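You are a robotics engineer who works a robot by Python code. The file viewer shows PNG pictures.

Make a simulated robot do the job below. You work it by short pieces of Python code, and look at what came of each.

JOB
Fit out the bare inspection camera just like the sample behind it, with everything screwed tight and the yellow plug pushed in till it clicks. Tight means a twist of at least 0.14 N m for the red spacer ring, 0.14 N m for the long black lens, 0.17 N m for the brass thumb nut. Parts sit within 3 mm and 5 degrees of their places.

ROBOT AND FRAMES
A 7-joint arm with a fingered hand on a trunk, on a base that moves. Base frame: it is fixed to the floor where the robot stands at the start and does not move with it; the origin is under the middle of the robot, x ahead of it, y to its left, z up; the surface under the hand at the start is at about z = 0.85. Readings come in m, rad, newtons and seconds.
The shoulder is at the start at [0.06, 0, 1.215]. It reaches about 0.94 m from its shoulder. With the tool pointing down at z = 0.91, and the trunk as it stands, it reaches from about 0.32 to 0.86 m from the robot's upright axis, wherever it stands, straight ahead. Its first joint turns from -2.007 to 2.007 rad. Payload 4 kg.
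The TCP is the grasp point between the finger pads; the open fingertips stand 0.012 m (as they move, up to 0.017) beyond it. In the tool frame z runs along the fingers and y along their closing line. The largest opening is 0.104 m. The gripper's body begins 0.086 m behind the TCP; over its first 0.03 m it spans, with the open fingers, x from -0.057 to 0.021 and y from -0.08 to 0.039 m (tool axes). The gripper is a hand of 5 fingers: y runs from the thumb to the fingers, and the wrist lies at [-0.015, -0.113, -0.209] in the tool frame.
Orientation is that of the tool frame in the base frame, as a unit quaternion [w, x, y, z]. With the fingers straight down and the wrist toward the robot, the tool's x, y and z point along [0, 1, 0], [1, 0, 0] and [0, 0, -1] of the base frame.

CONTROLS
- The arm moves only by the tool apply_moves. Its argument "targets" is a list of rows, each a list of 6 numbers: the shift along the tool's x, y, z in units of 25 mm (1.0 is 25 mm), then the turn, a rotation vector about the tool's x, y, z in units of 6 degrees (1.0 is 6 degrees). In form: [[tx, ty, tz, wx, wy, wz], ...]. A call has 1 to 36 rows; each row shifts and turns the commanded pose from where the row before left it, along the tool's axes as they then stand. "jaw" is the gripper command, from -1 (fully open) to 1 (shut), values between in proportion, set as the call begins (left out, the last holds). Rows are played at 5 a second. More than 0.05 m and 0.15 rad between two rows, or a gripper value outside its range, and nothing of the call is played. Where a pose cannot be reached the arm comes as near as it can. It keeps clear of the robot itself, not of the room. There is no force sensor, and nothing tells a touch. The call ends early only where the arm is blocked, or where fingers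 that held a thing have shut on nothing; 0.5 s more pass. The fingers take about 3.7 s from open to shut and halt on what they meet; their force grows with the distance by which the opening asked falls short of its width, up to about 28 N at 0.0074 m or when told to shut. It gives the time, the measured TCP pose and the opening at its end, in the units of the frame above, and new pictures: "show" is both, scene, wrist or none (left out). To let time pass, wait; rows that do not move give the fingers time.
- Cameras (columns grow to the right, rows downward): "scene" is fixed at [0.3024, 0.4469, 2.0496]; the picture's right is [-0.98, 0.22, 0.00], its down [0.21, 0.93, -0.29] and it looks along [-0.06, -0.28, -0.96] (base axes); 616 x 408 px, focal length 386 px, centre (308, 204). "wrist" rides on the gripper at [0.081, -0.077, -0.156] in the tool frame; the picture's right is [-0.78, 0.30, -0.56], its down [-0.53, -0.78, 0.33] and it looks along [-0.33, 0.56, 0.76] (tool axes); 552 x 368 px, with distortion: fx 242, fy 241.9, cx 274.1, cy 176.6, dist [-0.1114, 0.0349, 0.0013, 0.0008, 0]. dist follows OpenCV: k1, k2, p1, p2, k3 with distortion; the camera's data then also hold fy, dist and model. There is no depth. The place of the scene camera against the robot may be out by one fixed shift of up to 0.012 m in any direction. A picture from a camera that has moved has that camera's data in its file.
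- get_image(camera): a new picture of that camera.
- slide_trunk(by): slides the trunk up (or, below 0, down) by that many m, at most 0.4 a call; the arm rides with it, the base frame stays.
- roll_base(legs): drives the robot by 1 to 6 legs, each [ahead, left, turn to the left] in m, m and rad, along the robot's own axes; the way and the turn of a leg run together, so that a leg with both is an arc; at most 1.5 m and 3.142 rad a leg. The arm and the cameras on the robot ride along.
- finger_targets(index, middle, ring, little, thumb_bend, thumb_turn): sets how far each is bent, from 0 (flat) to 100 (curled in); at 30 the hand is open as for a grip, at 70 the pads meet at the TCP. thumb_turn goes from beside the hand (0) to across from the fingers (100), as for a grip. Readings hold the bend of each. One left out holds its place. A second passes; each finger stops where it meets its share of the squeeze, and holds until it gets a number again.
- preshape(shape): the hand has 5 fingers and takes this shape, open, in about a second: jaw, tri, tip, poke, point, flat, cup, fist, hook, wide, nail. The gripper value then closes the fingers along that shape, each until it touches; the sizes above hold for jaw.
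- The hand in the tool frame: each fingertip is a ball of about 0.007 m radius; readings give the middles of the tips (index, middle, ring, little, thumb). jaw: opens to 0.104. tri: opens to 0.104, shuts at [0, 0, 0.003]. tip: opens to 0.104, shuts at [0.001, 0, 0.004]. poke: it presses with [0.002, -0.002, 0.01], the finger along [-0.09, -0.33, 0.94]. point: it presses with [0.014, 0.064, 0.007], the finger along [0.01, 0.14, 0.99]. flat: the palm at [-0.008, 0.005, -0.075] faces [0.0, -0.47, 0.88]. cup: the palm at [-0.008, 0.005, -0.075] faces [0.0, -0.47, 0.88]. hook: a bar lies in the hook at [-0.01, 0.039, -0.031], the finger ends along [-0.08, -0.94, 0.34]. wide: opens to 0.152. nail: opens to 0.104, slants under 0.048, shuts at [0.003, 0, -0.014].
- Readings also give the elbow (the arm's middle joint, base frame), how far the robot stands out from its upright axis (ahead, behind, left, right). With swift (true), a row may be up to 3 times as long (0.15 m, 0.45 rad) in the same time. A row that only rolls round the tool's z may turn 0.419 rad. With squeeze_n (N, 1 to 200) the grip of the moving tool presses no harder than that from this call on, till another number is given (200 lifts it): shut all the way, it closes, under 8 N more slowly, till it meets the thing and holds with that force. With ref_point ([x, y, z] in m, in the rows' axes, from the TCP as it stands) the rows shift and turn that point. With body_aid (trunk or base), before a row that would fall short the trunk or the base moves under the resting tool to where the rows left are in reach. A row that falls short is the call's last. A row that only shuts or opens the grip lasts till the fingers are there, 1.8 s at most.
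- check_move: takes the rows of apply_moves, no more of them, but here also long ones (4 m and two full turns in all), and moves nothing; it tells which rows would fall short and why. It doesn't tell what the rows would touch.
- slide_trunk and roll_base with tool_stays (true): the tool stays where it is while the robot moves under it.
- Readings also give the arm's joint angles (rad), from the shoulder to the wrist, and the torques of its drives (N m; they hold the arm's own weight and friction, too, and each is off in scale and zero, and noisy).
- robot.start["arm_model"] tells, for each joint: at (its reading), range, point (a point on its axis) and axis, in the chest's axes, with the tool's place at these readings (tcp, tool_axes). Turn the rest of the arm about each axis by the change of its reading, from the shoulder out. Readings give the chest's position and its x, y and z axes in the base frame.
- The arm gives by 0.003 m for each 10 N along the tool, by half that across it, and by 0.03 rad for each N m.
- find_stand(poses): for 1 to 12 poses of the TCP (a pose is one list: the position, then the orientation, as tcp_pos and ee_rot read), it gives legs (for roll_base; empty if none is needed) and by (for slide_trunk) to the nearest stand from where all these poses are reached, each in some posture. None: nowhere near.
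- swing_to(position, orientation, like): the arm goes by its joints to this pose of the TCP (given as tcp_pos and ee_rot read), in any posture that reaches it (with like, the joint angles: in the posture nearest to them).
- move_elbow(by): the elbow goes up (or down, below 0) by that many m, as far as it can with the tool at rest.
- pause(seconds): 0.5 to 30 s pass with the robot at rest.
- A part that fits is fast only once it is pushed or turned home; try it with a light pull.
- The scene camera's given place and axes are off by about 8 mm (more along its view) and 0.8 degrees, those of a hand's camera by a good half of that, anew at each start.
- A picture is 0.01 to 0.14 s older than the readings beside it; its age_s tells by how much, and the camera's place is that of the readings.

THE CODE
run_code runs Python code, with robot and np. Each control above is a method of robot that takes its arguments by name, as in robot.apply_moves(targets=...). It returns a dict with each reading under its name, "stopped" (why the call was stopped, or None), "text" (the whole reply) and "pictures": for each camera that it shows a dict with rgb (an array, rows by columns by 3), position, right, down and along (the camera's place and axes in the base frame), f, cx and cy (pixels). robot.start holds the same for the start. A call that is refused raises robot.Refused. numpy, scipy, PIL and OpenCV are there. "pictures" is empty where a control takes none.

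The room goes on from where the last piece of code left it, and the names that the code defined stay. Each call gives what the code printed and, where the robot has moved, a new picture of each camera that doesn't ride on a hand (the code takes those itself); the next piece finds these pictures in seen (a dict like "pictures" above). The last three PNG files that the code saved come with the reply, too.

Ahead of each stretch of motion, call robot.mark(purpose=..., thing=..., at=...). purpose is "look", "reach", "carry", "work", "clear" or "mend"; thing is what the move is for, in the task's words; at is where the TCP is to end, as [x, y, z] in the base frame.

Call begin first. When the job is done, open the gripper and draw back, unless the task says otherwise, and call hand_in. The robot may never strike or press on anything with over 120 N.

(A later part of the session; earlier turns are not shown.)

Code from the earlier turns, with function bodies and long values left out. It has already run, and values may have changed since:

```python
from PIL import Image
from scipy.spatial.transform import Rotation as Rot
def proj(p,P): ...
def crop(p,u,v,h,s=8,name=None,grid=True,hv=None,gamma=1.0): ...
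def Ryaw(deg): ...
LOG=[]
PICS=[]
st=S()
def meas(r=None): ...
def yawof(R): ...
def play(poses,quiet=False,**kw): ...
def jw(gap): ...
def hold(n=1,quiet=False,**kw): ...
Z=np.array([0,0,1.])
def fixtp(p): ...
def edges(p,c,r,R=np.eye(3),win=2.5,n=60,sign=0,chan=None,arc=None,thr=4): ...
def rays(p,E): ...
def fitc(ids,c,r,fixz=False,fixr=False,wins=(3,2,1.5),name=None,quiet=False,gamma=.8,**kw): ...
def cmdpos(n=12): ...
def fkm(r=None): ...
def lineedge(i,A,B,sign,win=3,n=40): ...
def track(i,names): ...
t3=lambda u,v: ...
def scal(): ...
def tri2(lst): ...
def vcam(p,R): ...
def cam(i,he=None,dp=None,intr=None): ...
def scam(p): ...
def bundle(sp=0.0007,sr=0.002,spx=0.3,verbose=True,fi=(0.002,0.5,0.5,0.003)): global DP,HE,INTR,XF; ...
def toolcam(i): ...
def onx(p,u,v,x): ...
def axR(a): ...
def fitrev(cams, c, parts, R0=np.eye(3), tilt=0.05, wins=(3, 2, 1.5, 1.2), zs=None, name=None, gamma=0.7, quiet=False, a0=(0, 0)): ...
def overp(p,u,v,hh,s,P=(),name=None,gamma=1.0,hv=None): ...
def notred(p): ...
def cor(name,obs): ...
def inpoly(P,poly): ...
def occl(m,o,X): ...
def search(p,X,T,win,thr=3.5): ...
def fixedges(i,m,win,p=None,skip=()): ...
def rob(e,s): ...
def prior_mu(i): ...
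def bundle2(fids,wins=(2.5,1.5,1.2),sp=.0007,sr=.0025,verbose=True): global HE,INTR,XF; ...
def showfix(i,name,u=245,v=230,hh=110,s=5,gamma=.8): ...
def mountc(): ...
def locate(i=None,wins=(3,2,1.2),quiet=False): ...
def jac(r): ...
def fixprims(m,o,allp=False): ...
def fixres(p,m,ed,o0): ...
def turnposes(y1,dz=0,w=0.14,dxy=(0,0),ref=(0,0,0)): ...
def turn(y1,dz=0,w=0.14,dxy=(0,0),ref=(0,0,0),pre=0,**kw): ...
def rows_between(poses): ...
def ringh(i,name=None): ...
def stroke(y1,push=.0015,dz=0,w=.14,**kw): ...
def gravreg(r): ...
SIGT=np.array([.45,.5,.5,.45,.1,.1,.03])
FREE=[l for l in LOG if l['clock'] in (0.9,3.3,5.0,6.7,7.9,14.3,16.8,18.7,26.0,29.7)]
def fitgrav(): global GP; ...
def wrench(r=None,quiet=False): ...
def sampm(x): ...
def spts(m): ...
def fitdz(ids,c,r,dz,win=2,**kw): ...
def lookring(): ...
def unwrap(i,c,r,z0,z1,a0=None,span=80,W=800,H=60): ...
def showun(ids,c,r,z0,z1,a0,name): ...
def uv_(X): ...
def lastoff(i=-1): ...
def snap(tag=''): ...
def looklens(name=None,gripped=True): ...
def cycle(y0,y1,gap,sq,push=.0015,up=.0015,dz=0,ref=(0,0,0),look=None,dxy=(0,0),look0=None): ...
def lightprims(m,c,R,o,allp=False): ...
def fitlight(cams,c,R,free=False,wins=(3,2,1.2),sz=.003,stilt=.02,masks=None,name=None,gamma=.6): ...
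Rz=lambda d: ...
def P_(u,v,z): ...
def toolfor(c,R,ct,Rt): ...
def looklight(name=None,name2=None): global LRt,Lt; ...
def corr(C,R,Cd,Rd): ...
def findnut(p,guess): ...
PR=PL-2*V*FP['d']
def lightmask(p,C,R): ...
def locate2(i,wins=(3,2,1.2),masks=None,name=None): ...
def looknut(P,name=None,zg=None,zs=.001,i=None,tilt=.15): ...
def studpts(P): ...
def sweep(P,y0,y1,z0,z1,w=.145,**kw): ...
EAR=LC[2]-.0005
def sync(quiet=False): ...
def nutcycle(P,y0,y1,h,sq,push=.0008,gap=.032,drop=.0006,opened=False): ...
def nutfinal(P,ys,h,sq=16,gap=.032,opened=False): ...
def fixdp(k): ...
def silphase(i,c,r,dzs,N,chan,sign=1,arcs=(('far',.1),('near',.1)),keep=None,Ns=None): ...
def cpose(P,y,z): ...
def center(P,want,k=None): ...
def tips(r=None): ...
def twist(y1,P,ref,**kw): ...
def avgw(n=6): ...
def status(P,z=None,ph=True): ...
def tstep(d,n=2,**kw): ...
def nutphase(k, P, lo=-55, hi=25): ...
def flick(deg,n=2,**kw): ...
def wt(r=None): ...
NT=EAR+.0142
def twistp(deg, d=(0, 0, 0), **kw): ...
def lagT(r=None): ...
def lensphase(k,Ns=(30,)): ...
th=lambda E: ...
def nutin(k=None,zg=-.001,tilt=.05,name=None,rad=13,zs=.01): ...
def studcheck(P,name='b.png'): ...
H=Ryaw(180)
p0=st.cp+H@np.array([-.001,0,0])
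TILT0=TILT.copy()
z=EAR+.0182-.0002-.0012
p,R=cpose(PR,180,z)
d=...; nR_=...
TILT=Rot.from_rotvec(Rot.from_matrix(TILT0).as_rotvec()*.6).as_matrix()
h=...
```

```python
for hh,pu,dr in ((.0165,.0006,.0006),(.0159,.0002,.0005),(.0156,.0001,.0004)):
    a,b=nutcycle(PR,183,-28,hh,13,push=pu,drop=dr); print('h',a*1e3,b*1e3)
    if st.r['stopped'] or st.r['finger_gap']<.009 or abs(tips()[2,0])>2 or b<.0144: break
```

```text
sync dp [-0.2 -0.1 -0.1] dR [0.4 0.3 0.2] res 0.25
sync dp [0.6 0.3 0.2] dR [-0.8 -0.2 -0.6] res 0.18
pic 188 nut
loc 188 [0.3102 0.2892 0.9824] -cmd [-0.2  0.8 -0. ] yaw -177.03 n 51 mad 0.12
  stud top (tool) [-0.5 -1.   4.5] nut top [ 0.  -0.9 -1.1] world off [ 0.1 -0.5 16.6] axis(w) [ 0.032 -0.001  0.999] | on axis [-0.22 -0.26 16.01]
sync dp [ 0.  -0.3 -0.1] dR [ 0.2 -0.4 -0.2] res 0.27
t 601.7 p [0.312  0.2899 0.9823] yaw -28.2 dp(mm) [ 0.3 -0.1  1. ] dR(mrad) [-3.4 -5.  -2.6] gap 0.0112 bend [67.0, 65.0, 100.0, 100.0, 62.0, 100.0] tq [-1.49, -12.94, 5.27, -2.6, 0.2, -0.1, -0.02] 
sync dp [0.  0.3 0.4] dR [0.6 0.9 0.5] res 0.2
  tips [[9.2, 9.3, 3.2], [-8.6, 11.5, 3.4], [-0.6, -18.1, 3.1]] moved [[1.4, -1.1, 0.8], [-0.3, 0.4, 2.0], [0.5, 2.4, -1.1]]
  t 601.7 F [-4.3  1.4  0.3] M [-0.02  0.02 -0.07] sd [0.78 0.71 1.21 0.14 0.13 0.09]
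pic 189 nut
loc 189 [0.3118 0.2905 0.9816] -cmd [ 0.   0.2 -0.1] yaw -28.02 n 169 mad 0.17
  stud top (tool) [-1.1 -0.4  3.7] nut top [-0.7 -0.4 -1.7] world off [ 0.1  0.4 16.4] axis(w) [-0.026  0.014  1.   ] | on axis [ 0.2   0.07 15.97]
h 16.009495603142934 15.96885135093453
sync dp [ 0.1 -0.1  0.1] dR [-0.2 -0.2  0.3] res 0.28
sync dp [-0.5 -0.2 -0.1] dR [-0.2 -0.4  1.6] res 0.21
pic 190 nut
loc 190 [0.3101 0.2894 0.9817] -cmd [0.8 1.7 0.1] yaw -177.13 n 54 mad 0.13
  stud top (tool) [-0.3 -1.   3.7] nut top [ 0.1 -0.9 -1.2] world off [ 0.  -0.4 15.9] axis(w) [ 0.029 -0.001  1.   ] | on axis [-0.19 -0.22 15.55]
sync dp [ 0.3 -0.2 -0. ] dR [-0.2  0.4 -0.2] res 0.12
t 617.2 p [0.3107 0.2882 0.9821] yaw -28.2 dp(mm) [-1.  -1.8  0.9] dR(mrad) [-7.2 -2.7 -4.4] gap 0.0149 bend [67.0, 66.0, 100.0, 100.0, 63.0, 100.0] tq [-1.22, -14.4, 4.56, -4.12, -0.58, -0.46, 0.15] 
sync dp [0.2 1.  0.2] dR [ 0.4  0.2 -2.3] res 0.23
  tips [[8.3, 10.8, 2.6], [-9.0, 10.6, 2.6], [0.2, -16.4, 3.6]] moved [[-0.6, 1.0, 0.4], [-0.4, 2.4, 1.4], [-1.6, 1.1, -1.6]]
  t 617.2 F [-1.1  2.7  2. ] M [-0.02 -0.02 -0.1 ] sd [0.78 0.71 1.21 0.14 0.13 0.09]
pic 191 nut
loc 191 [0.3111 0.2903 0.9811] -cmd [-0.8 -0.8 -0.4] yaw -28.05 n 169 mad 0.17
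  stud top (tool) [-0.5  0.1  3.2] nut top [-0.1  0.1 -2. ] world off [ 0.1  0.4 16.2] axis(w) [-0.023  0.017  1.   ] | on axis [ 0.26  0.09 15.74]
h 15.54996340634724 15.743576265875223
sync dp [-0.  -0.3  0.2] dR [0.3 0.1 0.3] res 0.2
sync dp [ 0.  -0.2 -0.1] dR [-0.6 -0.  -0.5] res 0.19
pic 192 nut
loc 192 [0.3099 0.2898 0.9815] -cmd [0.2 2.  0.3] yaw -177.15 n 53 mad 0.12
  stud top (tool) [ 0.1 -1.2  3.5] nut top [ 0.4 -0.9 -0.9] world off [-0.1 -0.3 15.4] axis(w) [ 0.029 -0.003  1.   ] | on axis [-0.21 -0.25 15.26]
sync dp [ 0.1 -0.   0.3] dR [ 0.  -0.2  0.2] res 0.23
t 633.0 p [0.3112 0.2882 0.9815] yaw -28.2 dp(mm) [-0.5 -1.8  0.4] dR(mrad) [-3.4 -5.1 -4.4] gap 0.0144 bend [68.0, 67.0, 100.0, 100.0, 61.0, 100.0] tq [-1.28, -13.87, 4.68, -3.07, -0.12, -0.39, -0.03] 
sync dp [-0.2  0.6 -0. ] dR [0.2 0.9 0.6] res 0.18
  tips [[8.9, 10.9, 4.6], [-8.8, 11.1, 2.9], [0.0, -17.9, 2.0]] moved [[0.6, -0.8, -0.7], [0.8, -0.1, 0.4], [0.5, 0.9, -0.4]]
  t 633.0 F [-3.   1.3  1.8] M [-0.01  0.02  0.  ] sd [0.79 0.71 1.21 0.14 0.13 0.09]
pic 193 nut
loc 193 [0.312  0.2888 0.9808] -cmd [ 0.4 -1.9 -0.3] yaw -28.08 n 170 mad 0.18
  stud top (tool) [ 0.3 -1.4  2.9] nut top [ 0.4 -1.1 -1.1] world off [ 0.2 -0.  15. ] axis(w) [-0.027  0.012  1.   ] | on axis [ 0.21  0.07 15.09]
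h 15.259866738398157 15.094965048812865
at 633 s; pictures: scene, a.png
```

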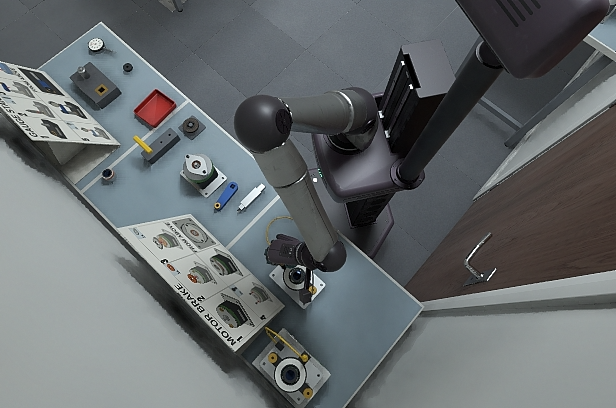

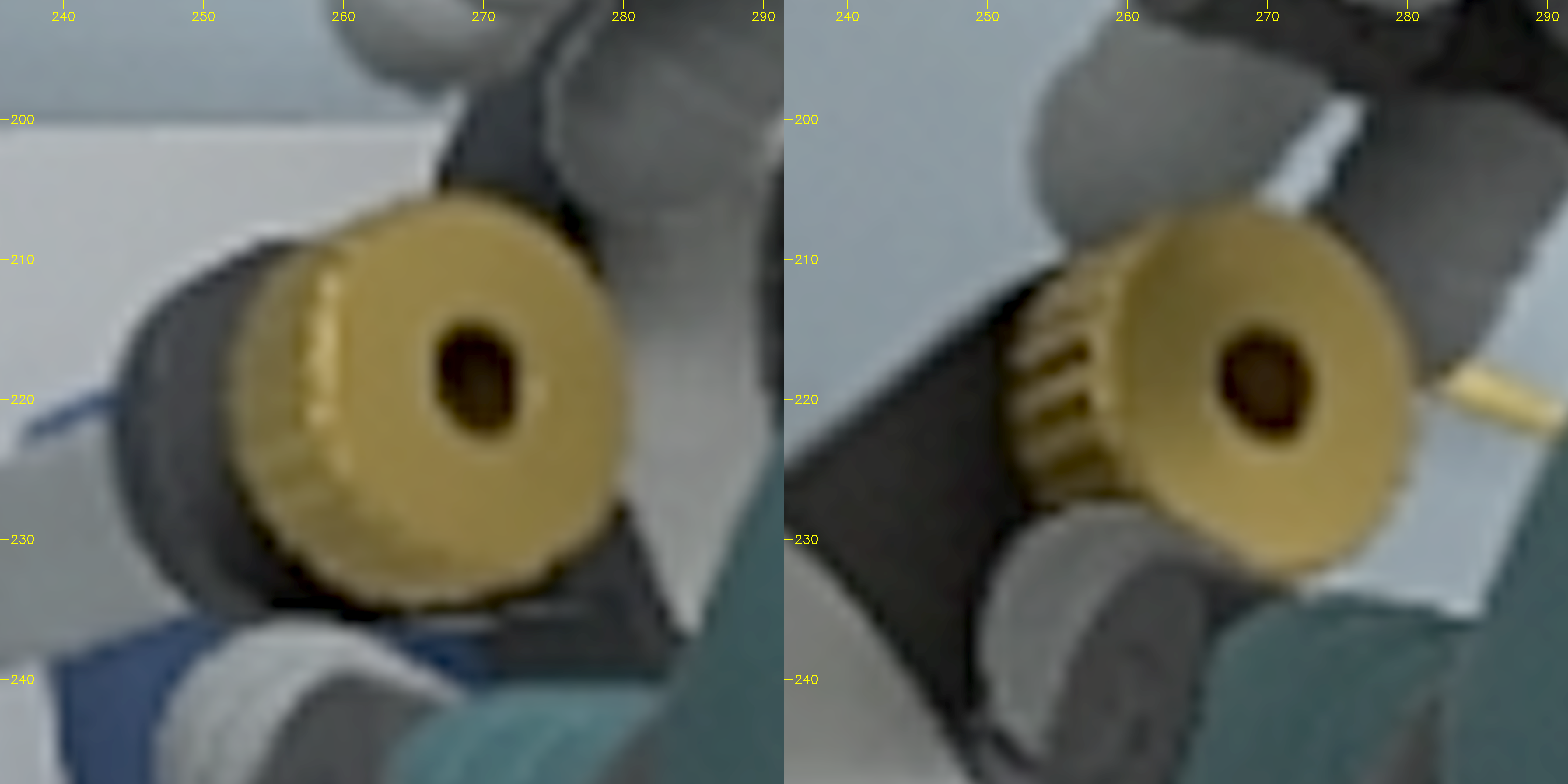

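```python
def nph(k,P):
    p=cam(k); C=P+Z*(EAR+.0052); E=edges(p,C,.0108,win=1.5,n=360,sign=0,chan=[-.6,-.4,0],arc=('near',.1)); ok=np.ones(len(E),bool)
    for j,rad in ((0,.0085),(1,.0085),(4,.011)):
        X=p['tp']+p['tR']@p['tips'][j]; ok&=np.linalg.norm(E-proj(p,X)[0],axis=1)>rad*p['f']/np.linalg.norm(X-p['position'])
    E=E[ok]; d=rays(p,E); X=p['position']+d*((C[2]-p['position'][2])/d[:,2])[:,None]-C; a=np.arctan2(X[:,1],X[:,0]); rr=np.hypot(X[:,0],X[:,1])*1e3
    A=np.c_[np.cos(24*a),np.sin(24*a),np.ones_like(a),np.cos(a),np.sin(a),np.cos(2*a),np.sin(2*a)]; w=np.ones(len(a))
    for _ in range(5): x=np.linalg.lstsq(A*w[:,None],rr*w,rcond=None)[0]; w=1/np.sqrt(1+((A@x-rr)/.1)**2)
    return np.degrees(np.arctan2(x[1],x[0]))/24%15
def laststroke(ys,z=.9811):
    hold(1,jaw=jw(.032),quiet=True); FREE.append(LOG[-1]); sync(True); sweep(PR,st.y,ys[0],z+.0002,z+.0002,w=.148,quiet=True); FREE.append(LOG[-1]); sync(True); looknut(PR,zg=-.001,zs=.003,tilt=.01)
    hold(1,jaw=1,squeeze_n=14,quiet=True); sync(True); k=snap('grip'); locate2(k); ids=[k]; rel=lambda k:(nph(k,PR)-yawof(cam(k)['tR']))%15; print('rel %.1f'%rel(k),tips().tolist())
    for y0,y1 in zip(ys[:-1],ys[1:]):
        sweep(PR,y0,y1,z,z-.0001,quiet=True); sync(True); wt(); looknut(PR,zg=-.001,zs=.003,tilt=.01); ids.append(len(PICS)-1); dr=(rel(ids[-1])-rel(ids[-2])+7.5)%15-7.5; print('yaw',y1,'rel %.1f'%rel(ids[-1]),'lagT %.2f'%lagT())
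        if st.r['finger_gap']<.009 or tips()[2,0]<-2.2 or abs(dr)>4.5: break
    Image.fromarray(np.hstack([crop(PICS[k],266,220,24,7,gamma=.65) for k in ids])).save('a.png')
laststroke([183,90,30,-28])
```

```text
pic 194 nut
loc 194 [0.3105 0.2887 0.981 ] -cmd [ 0.4  1.6 -0.2] yaw -176.70 n 52 mad 0.14
  stud top (tool) [-1.  -0.6  3.1] nut top [-0.4 -0.8 -1.5] world off [ 0.3 -0.6 15.6] axis(w) [0.03  0.001 1.   ] | on axis [-0.15 -0.17 14.77]
pic 195 grip
loc 195 [0.3102 0.2876 0.9807] -cmd [-0.2  0.3 -0.3] yaw -176.73 n 52 mad 0.15
rel 10.8 [[8.1, 10.2, 3.6], [-7.8, 13.5, 4.4], [0.4, -17.1, 2.7]]
  tips [[8.6, 8.9, 4.5], [-9.6, 11.5, 4.1], [0.4, -17.1, 2.7]] F(tool) [-1.8  2.6 -2.2] M(tool) [ 0.02 -0.11  0.15]
pic 196 nut
loc 196 [0.3096 0.2913 0.981 ] -cmd [-0.2  0.3 -0.2] yaw 89.97 n 184 mad 0.10
  stud top (tool) [-1.4 -1.6  3. ] nut top [-1.4 -1.5 -1. ] world off [-0. -0. 15.] axis(w) [-0.    -0.021  1.   ] | on axis [ 0.01 -0.01 14.93]
yaw 90 rel 12.7 lagT -0.14
  tips [[8.2, 9.6, 4.2], [-7.3, 11.7, 4.0], [1.4, -17.4, 2.9]] F(tool) [-2.6 -2.6 -4.3] M(tool) [ 0.05 -0.04  0.04]
pic 197 nut
loc 197 [0.311  0.2914 0.9807] -cmd [-0.3  0.3 -0.4] yaw 30.18 n 192 mad 0.13
  stud top (tool) [-1.4 -0.9  2.8] nut top [-1.3 -0.7 -0.9] world off [ 0.1  0.1 14.7] axis(w) [-0.021 -0.013  1.   ] | on axis [ 0.04  0.16 14.8 ]
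yaw 30 rel 10.0 lagT 0.03
  tips [[8.2, 9.6, 4.2], [-7.6, 13.3, 3.9], [0.0, -16.1, 1.7]] F(tool) [-1.1 -4.3 -2.2] M(tool) [ 0.01 -0.03  0.06]
pic 198 nut
loc 198 [0.3115 0.291  0.9805] -cmd [-0.2  0.8 -0.7] yaw -28.07 n 167 mad 0.16
  stud top (tool) [-1.3  0.   2.6] nut top [-1.   0.2 -1.2] world off [ 0.2  0.3 14.7] axis(w) [-0.026  0.011  1.   ] | on axis [ 0.29  0.1  14.48]
yaw -28 rel 14.7 lagT -0.05
at 651 s; pictures: scene, a.png
```

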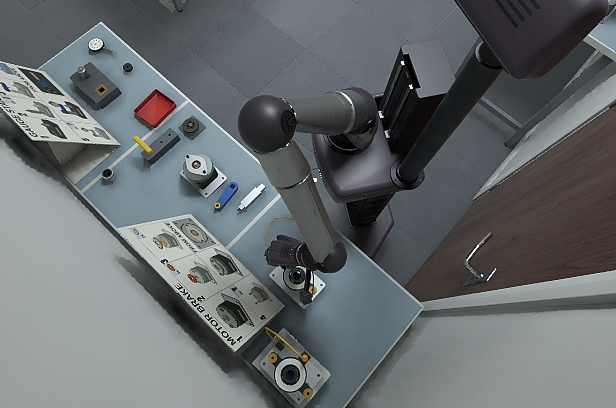

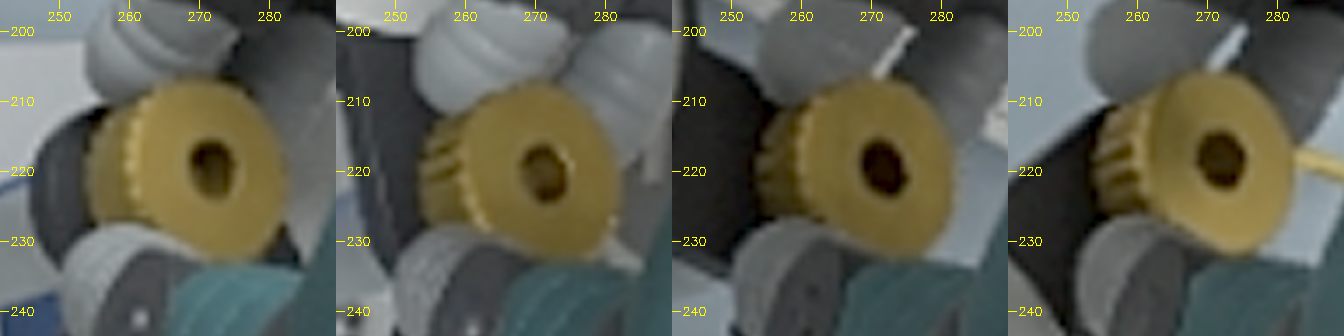

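```python
laststroke([183,145,107,69,31,-7])
```

```text
pic 199 nut
loc 199 [0.3101 0.2893 0.9818] -cmd [0.7 1.2 0.4] yaw -176.85 n 52 mad 0.13
  stud top (tool) [-0.4 -1.1  3.8] nut top [ 0.6 -1.6 -0.5] world off [ 0.7 -1.  15.3] axis(w) [0.03  0.003 1.   ] | on axis [-0.19 -0.22 13.74]
pic 200 grip
loc 200 [0.3099 0.2888 0.9817] -cmd [0.7 0.9 0.3] yaw -176.81 n 50 mad 0.12
rel 13.6 [[9.0, 9.9, 3.6], [-9.0, 11.8, 3.3], [-0.3, -18.0, 2.9]]
  tips [[9.0, 9.9, 3.6], [-8.8, 11.6, 3.7], [-1.1, -17.1, 1.4]] F(tool) [-1.2 -0.9  1.2] M(tool) [ 0.01 -0.06  0.11]
pic 201 nut
loc 201 [0.31   0.2895 0.9816] -cmd [0.2 0.  0.9] yaw 145.43 n 104 mad 0.13
  stud top (tool) [-0.8 -0.8  3.6] nut top [-0.5 -1.3 -0. ] world off [ 0.4 -0.6 14.7] axis(w) [ 0.027 -0.011  1.   ] | on axis [ 0.22  0.05 13.8 ]
yaw 145 rel 7.7 lagT 0.22
at 662 s; pictures: scene, a.png
```

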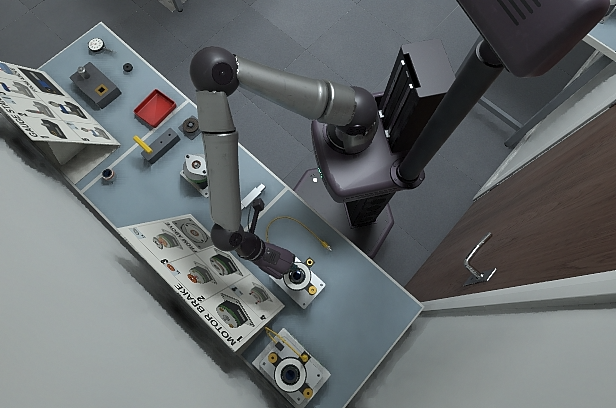

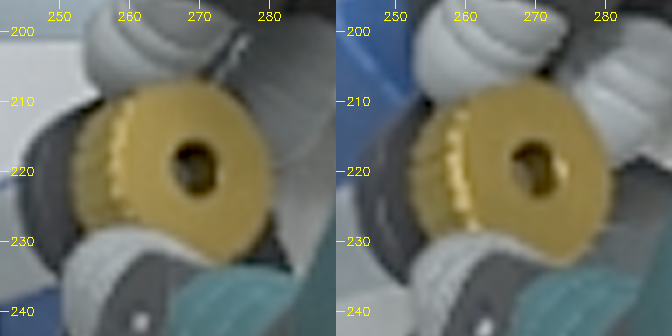

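```python
robot.mark(purpose='work',thing='brass thumb nut',at=[float(PR[0]),float(PR[1]),0.990])
hold(1,jaw=jw(.026),squeeze_n=200,quiet=True); sync(True)
R=Ryaw(140); off=np.array([.3,.5,0]); p=PR+Z*(NT+.0155)-R@np.array([.001,.0025,0])-off
play([(st.cp+Z*.008,st.cR),(p,R)]); st.y=140; hold(1,jaw=jw(.0045)); FREE.append(LOG[-1]); sync(); ids=[status(PR)]; print('  lagT %.2f'%lagT())
crop(PICS[ids[-1]],264,220,36,12,'a.png',gamma=.65);
```

```text
Traceback (most recent call last):
  File "code154", line 5, in <module>
    play([(st.cp+Z*.008,st.cR),(p,R)]); st.y=140; hold(1,jaw=jw(.0045)); FREE.append(LOG[-1]); sync(); ids=[status(PR)]; print('  lagT %.2f'%lagT())
    ~~~~^^^^^^^^^^^^^^^^^^^^^^^^^^^^^^
  File "code5", line 47, in play
    r=robot.apply_moves(targets=rows,**kw); st.cp,st.cR=np.array(ch[-1][0]),ch[-1][1]
Refused: row 2 steps farther than a row can; nothing moved
at 663 s; pictures: scene
```

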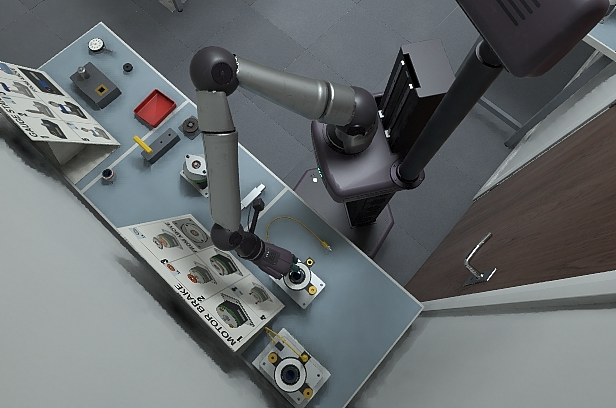

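```python
R=Ryaw(140); off=np.array([.0003,.0005,0]); p=PR+Z*(NT+.0155)-R@np.array([.001,.0025,0])-off; assert np.linalg.norm(p-st.cp)<.02
play([(st.cp+Z*.008,st.cR),(p,R)]); st.y=140; hold(1,jaw=jw(.0045)); FREE.append(LOG[-1]); sync(); ids=[status(PR)]; print('  lagT %.2f'%lagT())
crop(PICS[ids[-1]],264,220,36,12,'a.png',gamma=.65);
```

```text
t 664.0 p [0.3145 0.2873 0.9973] yaw 140.0 dp(mm) [ 1.2 -1.1  0.7] dR(mrad) [-2.7  1.  -0.9] gap 0.027 bend [60.0, 60.0, 95.0, 96.0, 59.0, 100.0] tq [0.38, -14.82, 5.96, -3.71, 0.64, 0.16, 0.04] 
t 665.5 p [0.3147 0.2874 0.9974] yaw 140.0 dp(mm) [ 1.4 -1.   0.8] dR(mrad) [-2.7  1.  -0.9] gap 0.0023 bend [68.0, 69.0, 95.0, 96.0, 70.0, 100.0] tq [-0.05, -14.41, 5.69, -3.39, 0.54, 0.18, 0.02] 
sync dp [ 0.  -0.2  0.1] dR [ 0.3 -0.2 -0.7] res 0.31
pic 202 st
loc 202 [0.3146 0.2893 0.997 ] -cmd [1.3 1.1 0.4] yaw 139.94 n 120 mad 0.12
  tips [[8.6, 8.5, 3.5], [-9.3, 8.9, 3.3], [-0.1, -9.9, 2.4]] nut [ 1.9  3.1 21.1] F(tool) [ 0.2 -0.2 -0.5] M(tool) [ 0.02  0.   -0.01] Mz about nut -0.01 read-loc [ 0.1 -1.9  0.4]
   pic 202 yaw 139.9 near [2.6, 0.061, 135.0] far [nan, 0.0, 0.0]
  lagT -0.02
at 666 s; pictures: scene, a.png
```

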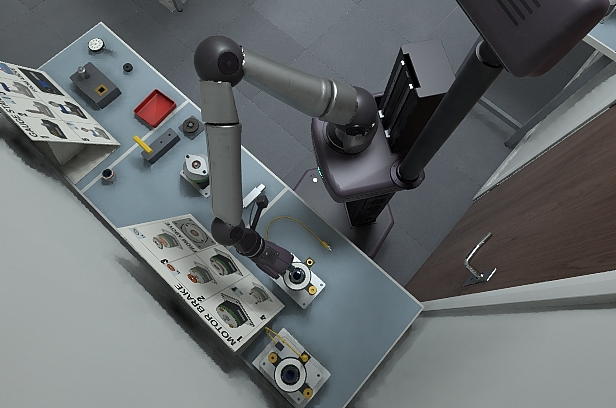

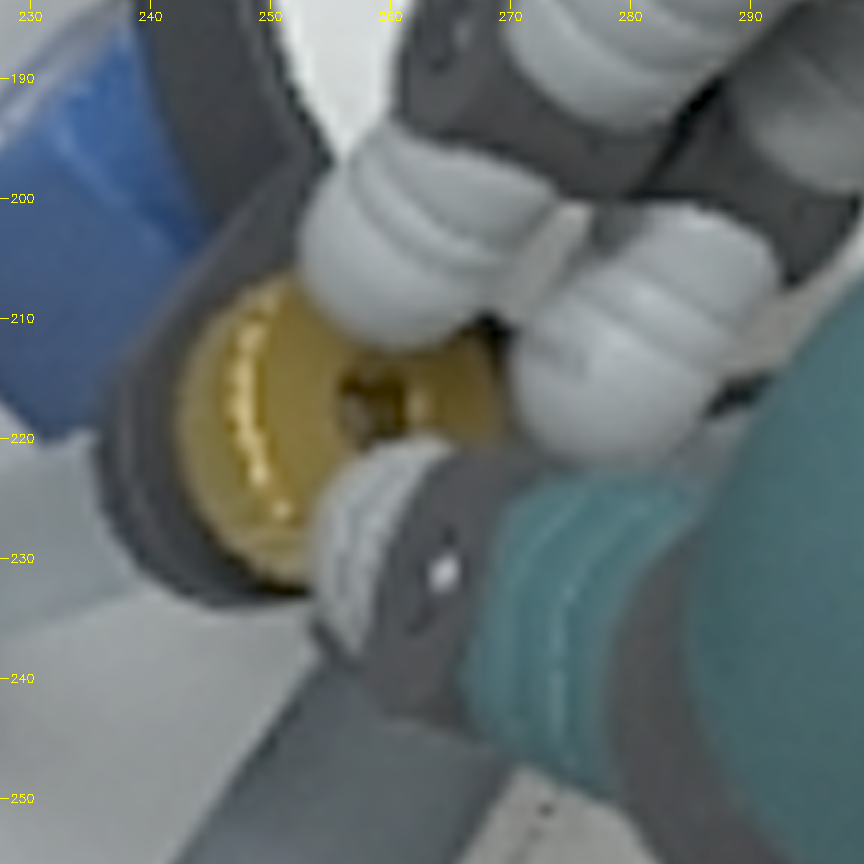

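```python
tstep([.3,-.3,21],4); print('  lagT %.2f'%lagT()); ids.append(status(PR))
for j in range(5):
    n=center(PR,np.zeros(3))*1e3; dz=(cam(ids[-1])['tp'][2]-st.cp[2])*1e3
    if np.abs(n[:2]).max()>5 or n[2]<11 or st.r['finger_gap']>.013 or tips()[2,0]<-9: break
    r=twistp(13,(-1.2 if j>0 else 0,-.3,np.clip(17.8-dz,-1,2.5))); print('  lagT %.2f'%lagT()); ids.append(status(PR))
    if r['stopped']: break
Image.fromarray(np.hstack([crop(PICS[j],263,222,24,6,gamma=.65) for j in ids[1:]])).save('a.png'); im=showun(ids,PR+Z*EAR,.0108,.0055,.0135,240,'b.png')
```

```text
t 666.9 p [0.3094 0.2898 0.9926] yaw 139.9 dp(mm) [-3.9  2.  16.9] dR(mrad) [ 5.4 11.7 -1. ] gap 0.0065 bend [71.0, 70.0, 95.0, 96.0, 68.0, 100.0] tq [2.85, -7.64, -7.01, -1.5, -4.09, -1.58, -0.62] 
  lagT -0.05
pic 203 st
loc 203 [0.3103 0.291  0.9926] -cmd [-3.   3.3 16.9] yaw 140.03 n 110 mad 0.14
  tips [[8.1, 5.7, 1.7], [-9.3, 6.1, 1.6], [-1.0, -10.4, 2.9]] nut [ 0.5 -1.5 16.6] F(tool) [-2.5 -7.1 40.9] M(tool) [-0.06 -0.08 -0.05] Mz about nut -0.05 read-loc [-0.9 -1.2  0. ]
   pic 203 yaw 140.0 near [1.3, 0.128, 131.0] far [nan, 0.0, 0.0]
t 668.0 p [0.3096 0.2884 0.9921] yaw 127.0 dp(mm) [-3.9  0.9 17.3] dR(mrad) [9.3 9.8 0.4] gap 0.0052 bend [71.0, 71.0, 100.0, 100.0, 69.0, 100.0] tq [1.34, -7.27, -7.4, -1.25, -3.31, -1.73, -0.62] 
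  lagT -0.04
pic 204 st
loc 204 [0.3106 0.2902 0.9922] -cmd [-3.   2.7 17.5] yaw 127.07 n 140 mad 0.14
  tips [[8.1, 5.7, 1.7], [-8.4, 5.5, 1.9], [-2.3, -9.3, 3.0]] nut [-0.1 -0.8 16.3] F(tool) [-5.3 -3.5 43.5] M(tool) [-0.   -0.05  0.02] Mz about nut 0.03 read-loc [-1.  -1.8 -0.1]
   pic 204 yaw 127.1 near [11.2, 0.083, 137.0] far [nan, 0.0, 0.0]
t 669.0 p [0.3094 0.2903 0.9925] yaw 114.3 dp(mm) [-5.3  2.4 18.1] dR(mrad) [6.4 7.8 6.8] gap 0.0051 bend [71.0, 71.0, 99.0, 100.0, 69.0, 100.0] tq [2.34, -6.55, -8.76, -0.31, -2.95, -1.13, -0.61] 
  lagT 0.16
pic 205 st
loc 205 [0.3097 0.2906 0.992 ] -cmd [-5.   2.7 17.6] yaw 114.46 n 152 mad 0.13
  tips [[7.8, 5.2, 1.4], [-9.2, 6.6, 2.2], [-3.1, -8.6, 2.9]] nut [-0.9 -1.4 16.1] F(tool) [-5.3 -4.9 45.6] M(tool) [-0.   -0.06  0.09] Mz about nut 0.09 read-loc [-0.3 -0.3  0.5]
   pic 205 yaw 114.5 near [3.7, 0.095, 144.0] far [nan, 0.0, 0.0]
t 670.1 p [0.3097 0.2907 0.992 ] yaw 101.5 dp(mm) [-6.3  2.7 17.8] dR(mrad) [9.7 3.3 9.1] gap 0.006 bend [72.0, 71.0, 100.0, 100.0, 68.0, 100.0] tq [3.6, -5.72, -9.92, -1.09, -2.3, -1.47, -0.85] 
  lagT 0.18
pic 206 st
loc 206 [0.3102 0.2908 0.9918] -cmd [-5.8  2.8 17.5] yaw 101.60 n 170 mad 0.10
  tips [[7.7, 3.8, 1.2], [-9.1, 6.1, 1.9], [-4.6, -9.0, 2.0]] nut [-0.6 -1.3 15.8] F(tool) [-9.8 -4.3 49.1] M(tool) [-0.05 -0.08  0.04] Mz about nut 0.05 read-loc [-0.5 -0.1  0.2]
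   pic 206 yaw 101.6 near [13.3, 0.039, 151.0] far [nan, 0.0, 0.0]
t 671.1 p [0.3107 0.2877 0.9914] yaw 88.3 dp(mm) [-6.5 -0.1 17.4] dR(mrad) [8.1 4.2 5.6] gap 0.0057 bend [72.0, 71.0, 100.0, 100.0, 69.0, 100.0] tq [3.0, -5.19, -8.89, -1.33, -1.18, -1.29, -0.84] 
  lagT 0.05
pic 207 st
loc 207 [0.3118 0.2895 0.9915] -cmd [-5.4  1.8 17.5] yaw 88.40 n 199 mad 0.12
  tips [[7.7, 3.8, 1.2], [-8.8, 4.5, 1.2], [-4.0, -7.5, 2.6]] nut [ 0.7  0.1 15.6] F(tool) [-11.2  -0.7  46.3] M(tool) [-0.   -0.05  0.01] Mz about nut 0.01 read-loc [-1.1 -1.8 -0.1]
   pic 207 yaw 88.4 near [4.1, 0.021, 148.0] far [nan, 0.0, 0.0]
t 672.2 p [0.3127 0.2886 0.9904] yaw 75.6 dp(mm) [-5.6  1.3 16.7] dR(mrad) [ 5.5 -4.4 11.8] gap 0.0077 bend [72.0, 71.0, 100.0, 100.0, 68.0, 100.0] tq [3.3, -3.31, -8.57, -1.23, -0.22, -1.21, -0.76] 
  lagT 0.23
pic 208 st
loc 208 [0.3125 0.2899 0.991 ] -cmd [-5.8  2.6 17.3] yaw 75.78 n 222 mad 0.09
  tips [[6.5, 2.1, 0.7], [-8.5, 6.2, 1.1], [-4.7, -8.0, 0.6]] nut [ 1.4 -0.6 15.1] F(tool) [-12.1   3.4  47.6] M(tool) [ 0.   -0.05  0.09] Mz about nut 0.10 read-loc [ 0.2 -1.3 -0.6]
   pic 208 yaw 75.8 near [6.2, 0.09, 154.0] far [nan, 0.0, 0.0]
at 672 s; pictures: scene, a.png, b.png
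```

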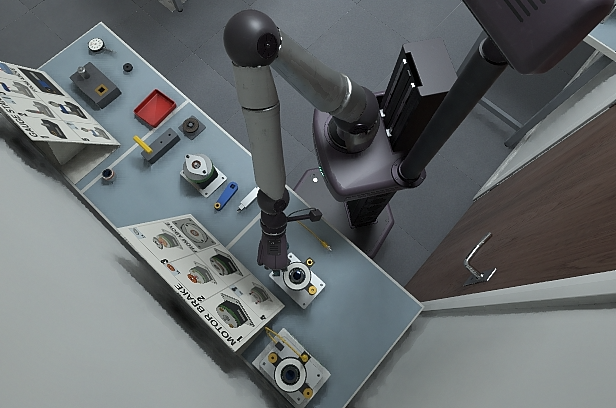

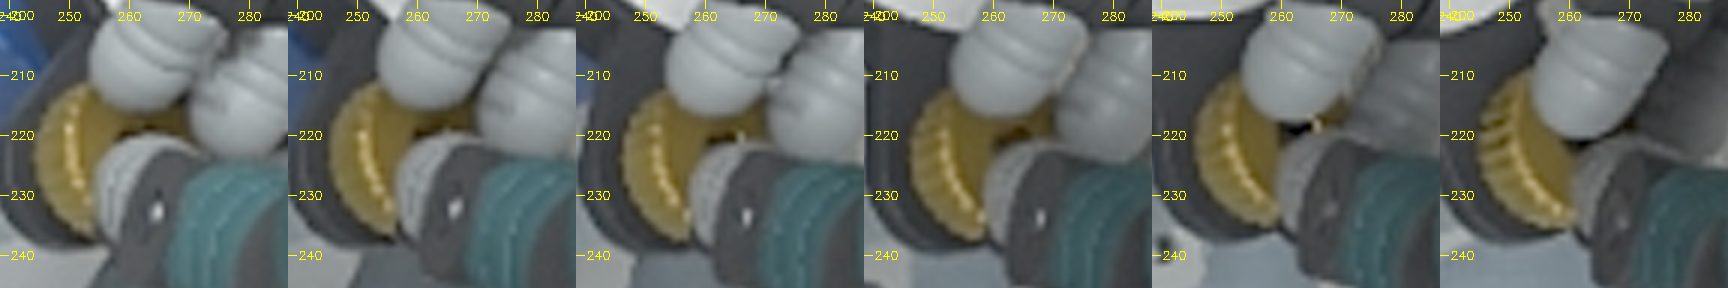

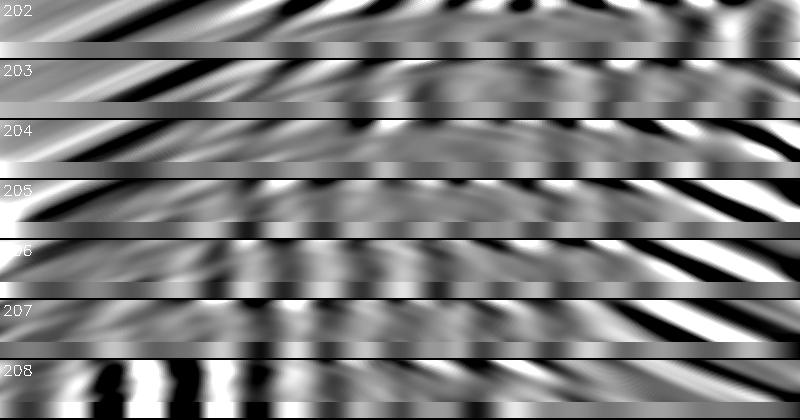

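```python
R=Ryaw(75); off=np.array([.0003,-.0002,0]); p=PR+Z*(NT+.0145)-R@np.array([-.0015,.003,0])-off; assert np.linalg.norm(p-st.cp)<.03
pm=cam(ids[-1])['tp']+Z*.001
play([((st.cp+pm)/2,R),(pm,R),(p,R)],jaw=jw(.005)); st.y=75; FREE.append(LOG[-1]); sync(); ids=[status(PR)]; n=center(PR,np.zeros(3))*1e3
if .002<st.r['finger_gap']<.008:
    tstep([n[0]+1.5,n[1]-2.8,n[2]-16.3+16.5],4); print('  lagT %.2f'%lagT()); ids.append(status(PR))
    for j in range(5):
        n=center(PR,np.zeros(3))*1e3; dz=(cam(ids[-1])['tp'][2]-st.cp[2])*1e3
        if np.abs(n[:2]).max()>5.5 or n[2]<11 or st.r['finger_gap']>.013 or tips()[2,0]<-10: break
        r=twistp(13,(-2 if (j>0 and n[0]<-2.5 and wt()[0]>-11) else 0,-.5,np.clip(18.2-dz,-1,2.5))); print('  lagT %.2f'%lagT()); ids.append(status(PR))
        if r['stopped']: break
Image.fromarray(np.hstack([crop(PICS[j],263,222,24,6,gamma=.65) for j in ids[-6:]])).save('a.png'); im=showun([208]+ids,PR+Z*EAR,.0108,.0055,.0135,175,'b.png')
```

```text
t 673.4 p [0.3089 0.2872 0.9974] yaw 75.2 dp(mm) [ 0.4 -0.2  1.8] dR(mrad) [0.  0.  3.2] gap 0.0056 bend [68.0, 69.0, 98.0, 98.0, 68.0, 100.0] tq [0.2, -10.68, 3.48, -3.39, -0.16, -0.51, 0.01] 
sync dp [0.6 0.  0.7] dR [0.1 0.8 0.1] res 0.25
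pic 209 st
loc 209 [0.3099 0.2885 0.997 ] -cmd [0.8 1.  0.8] yaw 75.32 n 225 mad 0.11
  tips [[9.7, 9.5, 4.0], [-7.7, 9.4, 4.3], [0.2, -10.0, 3.3]] nut [-0.8  1.6 21.1] F(tool) [-0.1 -0.6 -0.9] M(tool) [-0.03 -0.04  0.02] Mz about nut 0.02 read-loc [-1.  -1.3  0.4]
   pic 209 yaw 75.3 near [6.4, 0.118, 116.0] far [nan, 0.0, 2.0]
t 674.9 p [0.3087 0.2887 0.9921] yaw 75.2 dp(mm) [ 0.6  2.3 17.2] dR(mrad) [  5.7 -17.7   3. ] gap 0.0059 bend [68.0, 70.0, 95.0, 96.0, 68.0, 100.0] tq [0.22, -1.52, -5.75, 4.54, 0.35, 2.24, -0.18] 
  lagT 0.11
pic 210 st
loc 210 [0.3091 0.2897 0.9919] -cmd [ 1.   3.3 16.9] yaw 75.41 n 223 mad 0.11
  tips [[9.7, 9.5, 4.0], [-8.7, 8.4, 1.6], [0.2, -10.0, 3.3]] nut [-1.6  0.4 16. ] F(tool) [ 1.  -3.5 40.5] M(tool) [0.09 0.13 0.12] Mz about nut 0.11 read-loc [-0.4 -1.   0.2]
   pic 210 yaw 75.4 near [4.5, 0.157, 93.0] far [nan, 0.0, 11.0]
t 675.9 p [0.3091 0.2902 0.9921] yaw 62.5 dp(mm) [ 1.2  4.3 18.4] dR(mrad) [  7.5 -27.5   7.8] gap 0.0046 bend [68.0, 70.0, 95.0, 96.0, 69.0, 100.0] tq [1.86, 1.74, -7.61, 7.34, 1.39, 2.67, -0.21] 
  lagT 0.23
pic 211 st
loc 211 [0.3092 0.2912 0.9924] -cmd [ 1.3  5.2 18.7] yaw 62.62 n 218 mad 0.11
  tips [[9.7, 9.5, 4.0], [-8.7, 8.4, 1.6], [-0.9, -10.9, 3.1]] nut [-1.9 -0.8 16.5] F(tool) [-1.3 -6.6 47.4] M(tool) [0.09 0.16 0.28] Mz about nut 0.27 read-loc [-0.1 -1.  -0.3]
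   pic 211 yaw 62.6 near [4.6, 0.069, 102.0] far [nan, 0.0, 17.0]
t 677.1 p [0.3088 0.2921 0.9919] yaw 49.5 dp(mm) [ 1.2  6.6 17.7] dR(mrad) [ 12.4 -29.    8.7] gap 0.0064 bend [68.0, 70.0, 95.0, 96.0, 68.0, 100.0] tq [1.85, 3.58, -7.19, 8.03, 2.25, 3.07, -0.29] 
  lagT 0.25
pic 212 st
loc 212 [0.3092 0.2917 0.9922] -cmd [ 1.5  6.2 18. ] yaw 49.68 n 213 mad 0.13
  tips [[9.7, 9.5, 4.0], [-8.7, 8.4, 1.6], [-0.8, -10.1, 2.8]] nut [-2.5 -0.8 16.3] F(tool) [-2.7 -5.9 49.3] M(tool) [0.18 0.16 0.25] Mz about nut 0.24 read-loc [-0.4  0.4 -0.3]
   pic 212 yaw 49.7 near [11.4, 0.099, 102.0] far [nan, 0.0, 13.0]
  tips [[9.7, 9.5, 4.0], [-8.7, 8.4, 1.6], [-0.8, -10.1, 2.8]] F(tool) [-2.6 -6.  49.3] M(tool) [0.18 0.16 0.25]
t 678.1 p [0.3109 0.2924 0.9919] yaw 36.6 dp(mm) [ 2.3  8.7 17.9] dR(mrad) [  8.9 -34.6  10.6] gap 0.0062 bend [68.0, 70.0, 95.0, 96.0, 68.0, 100.0] tq [3.14, 6.11, -7.27, 9.58, 3.16, 2.76, -0.46] 
  lagT 0.26
pic 213 st
loc 213 [0.3095 0.2923 0.9926] -cmd [ 0.9  8.6 18.5] yaw 36.86 n 204 mad 0.12
  tips [[9.7, 9.5, 4.0], [-8.2, 9.2, 3.6], [0.2, -10.1, 3.1]] nut [-2.8 -0.9 16.7] F(tool) [-6.3 -5.3 53. ] M(tool) [0.13 0.08 0.3 ] Mz about nut 0.29 read-loc [ 1.4  0.1 -0.7]
   pic 213 yaw 36.9 near [9.6, 0.091, 77.0] far [nan, 0.0, 7.0]
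  tips [[9.7, 9.5, 4.0], [-8.2, 9.2, 3.6], [0.2, -10.1, 3.1]] F(tool) [-6.1 -5.4 53. ] M(tool) [0.13 0.08 0.3 ]
t 679.2 p [0.3096 0.2931 0.9928] yaw 24.1 dp(mm) [ 0.5 11.4 18.4] dR(mrad) [ 15.5 -37.5  18.7] gap 0.0053 bend [68.0, 69.0, 95.0, 96.0, 68.0, 99.0] tq [4.5, 6.23, -9.01, 11.75, 4.39, 1.66, -0.73] 
  lagT 0.43
pic 214 st
loc 214 [0.3101 0.2937 0.9928] -cmd [ 0.9 12.  18.4] yaw 24.23 n 183 mad 0.11
  tips [[9.7, 9.5, 4.0], [-8.5, 10.5, 2.8], [5.3, -11.8, 4.0]] nut [-4.1 -1.4 16.8] F(tool) [-14.3  -6.8  49.4] M(tool) [0.05 0.02 0.34] Mz about nut 0.33 read-loc [-0.5 -0.6  0. ]
   pic 214 yaw 24.2 near [nan, 0.0, 3.0] far [2.3, 0.079, 32.0]
  tips [[9.7, 9.5, 4.0], [-8.5, 10.5, 2.8], [5.3, -11.8, 4.0]] F(tool) [-14.1  -7.   49.4] M(tool) [0.05 0.02 0.34]
t 680.5 p [0.3108 0.2938 0.9922] yaw 11.0 dp(mm) [ 2.1 12.2 17.6] dR(mrad) [ 16.2 -32.8  17.9] gap 0.0045 bend [68.0, 68.0, 95.0, 96.0, 68.0, 100.0] tq [5.36, 6.62, -8.68, 13.95, 5.66, 1.27, -0.96] 
  lagT 0.34
pic 215 st
loc 215 [0.3112 0.2948 0.9937] -cmd [ 2.5 13.2 19.1] yaw 11.19 n 170 mad 0.14
  tips [[9.7, 9.5, 4.0], [-8.2, 10.0, 3.9], [-0.4, -11.3, 2.0]] nut [-5.2 -1.8 17.7] F(tool) [-20.3  -7.9  46.1] M(tool) [0.15 0.02 0.31] Mz about nut 0.30 read-loc [-0.4 -1.  -1.5]
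   pic 215 yaw 11.2 near [13.9, 0.057, 72.0] far [3.3, 0.063, 40.0]
at 681 s; pictures: scene, a.png, b.png
```

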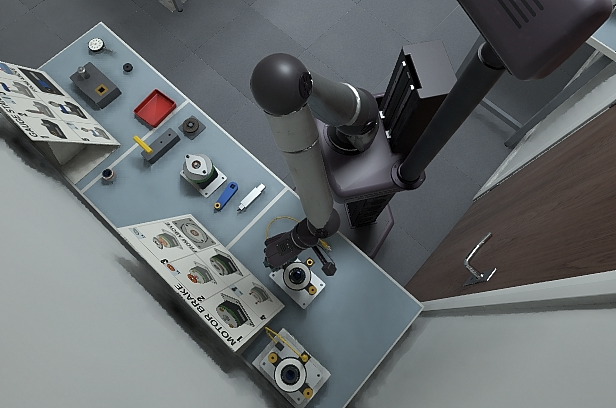

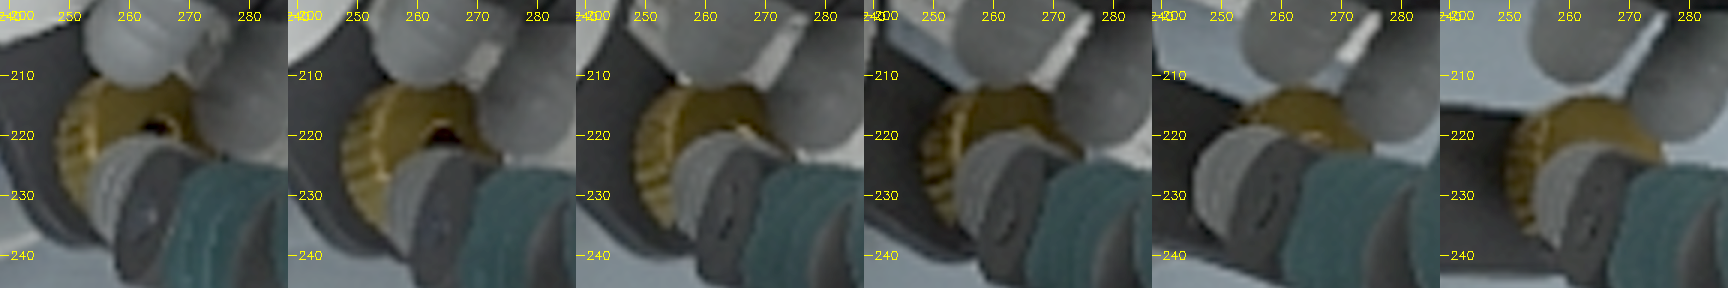

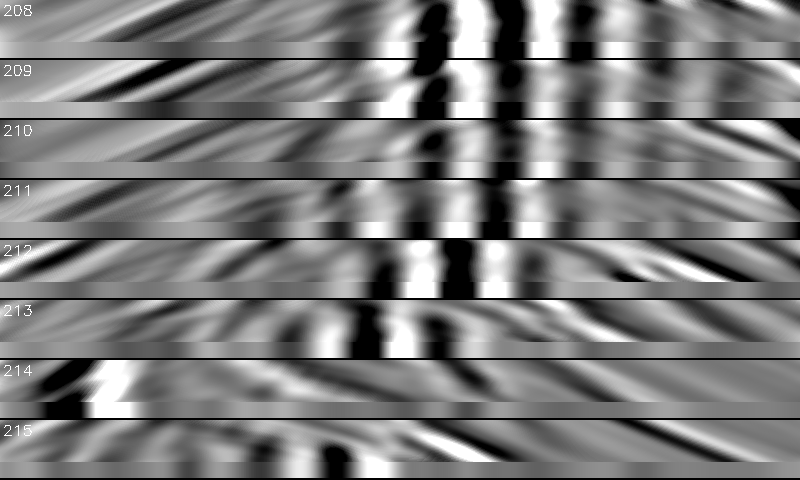

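```python
def pointfit(L,c):
    R=meas(L)[1]; J=jac(L)/SIGT[:,None]; d=(np.array(L['joint torques'])-gravreg(L)@GP)/SIGT; r=R@np.array(c); S=np.array([[0,-r[2],r[1]],[r[2],0,-r[0]],[-r[1],r[0],0]]); A=J[:,:3]+J[:,3:]@S
    w=1/np.sqrt(1+(.06*d)**2); F=np.linalg.lstsq(A*w[:,None],d*w,rcond=None)[0]; return R.T@F,(A@F-d)*w
for L,k in zip(LOG[-6:],ids[-6:]):
    n=center(PR,np.zeros(3),k); out=[]
    for j in (1,4):
        t=np.array(L['fingertips'][j]); e=(t-n)[:2]; e=e/np.linalg.norm(e)*min(np.linalg.norm(e),.0104); F,res=pointfit(L,[*(n[:2]+e),n[2]-.0052]); out.append((F.round(1).tolist(),'T %.2f'%(e[0]*F[1]-e[1]*F[0]),'chi %.1f'%np.linalg.norm(res)))
    print(k,out)
```

```text
210 [([-0.2, -1.6, 42.6], 'T 0.01', 'chi 1.4'), ([3.0, -4.3, 37.4], 'T 0.02', 'chi 3.8')]
211 [([-1.6, -5.6, 46.1], 'T 0.05', 'chi 2.2'), ([2.0, -8.0, 42.0], 'T 0.01', 'chi 7.0')]
212 [([-3.3, -4.4, 49.8], 'T 0.05', 'chi 1.9'), ([0.8, -4.5, 51.0], 'T -0.00', 'chi 7.5')]
213 [([-7.0, -3.8, 53.0], 'T 0.08', 'chi 1.1'), ([-1.6, 0.2, 62.3], 'T -0.01', 'chi 7.7')]
214 [([-14.8, -5.7, 48.2], 'T 0.16', 'chi 0.9'), ([-7.5, 1.9, 61.1], 'T -0.04', 'chi 8.0')]
215 [([-20.4, -6.4, 46.6], 'T 0.22', 'chi 0.9'), ([-13.8, -0.2, 57.9], 'T -0.13', 'chi 6.6')]
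at 681 s; pictures: none, as the robot has not moved
```

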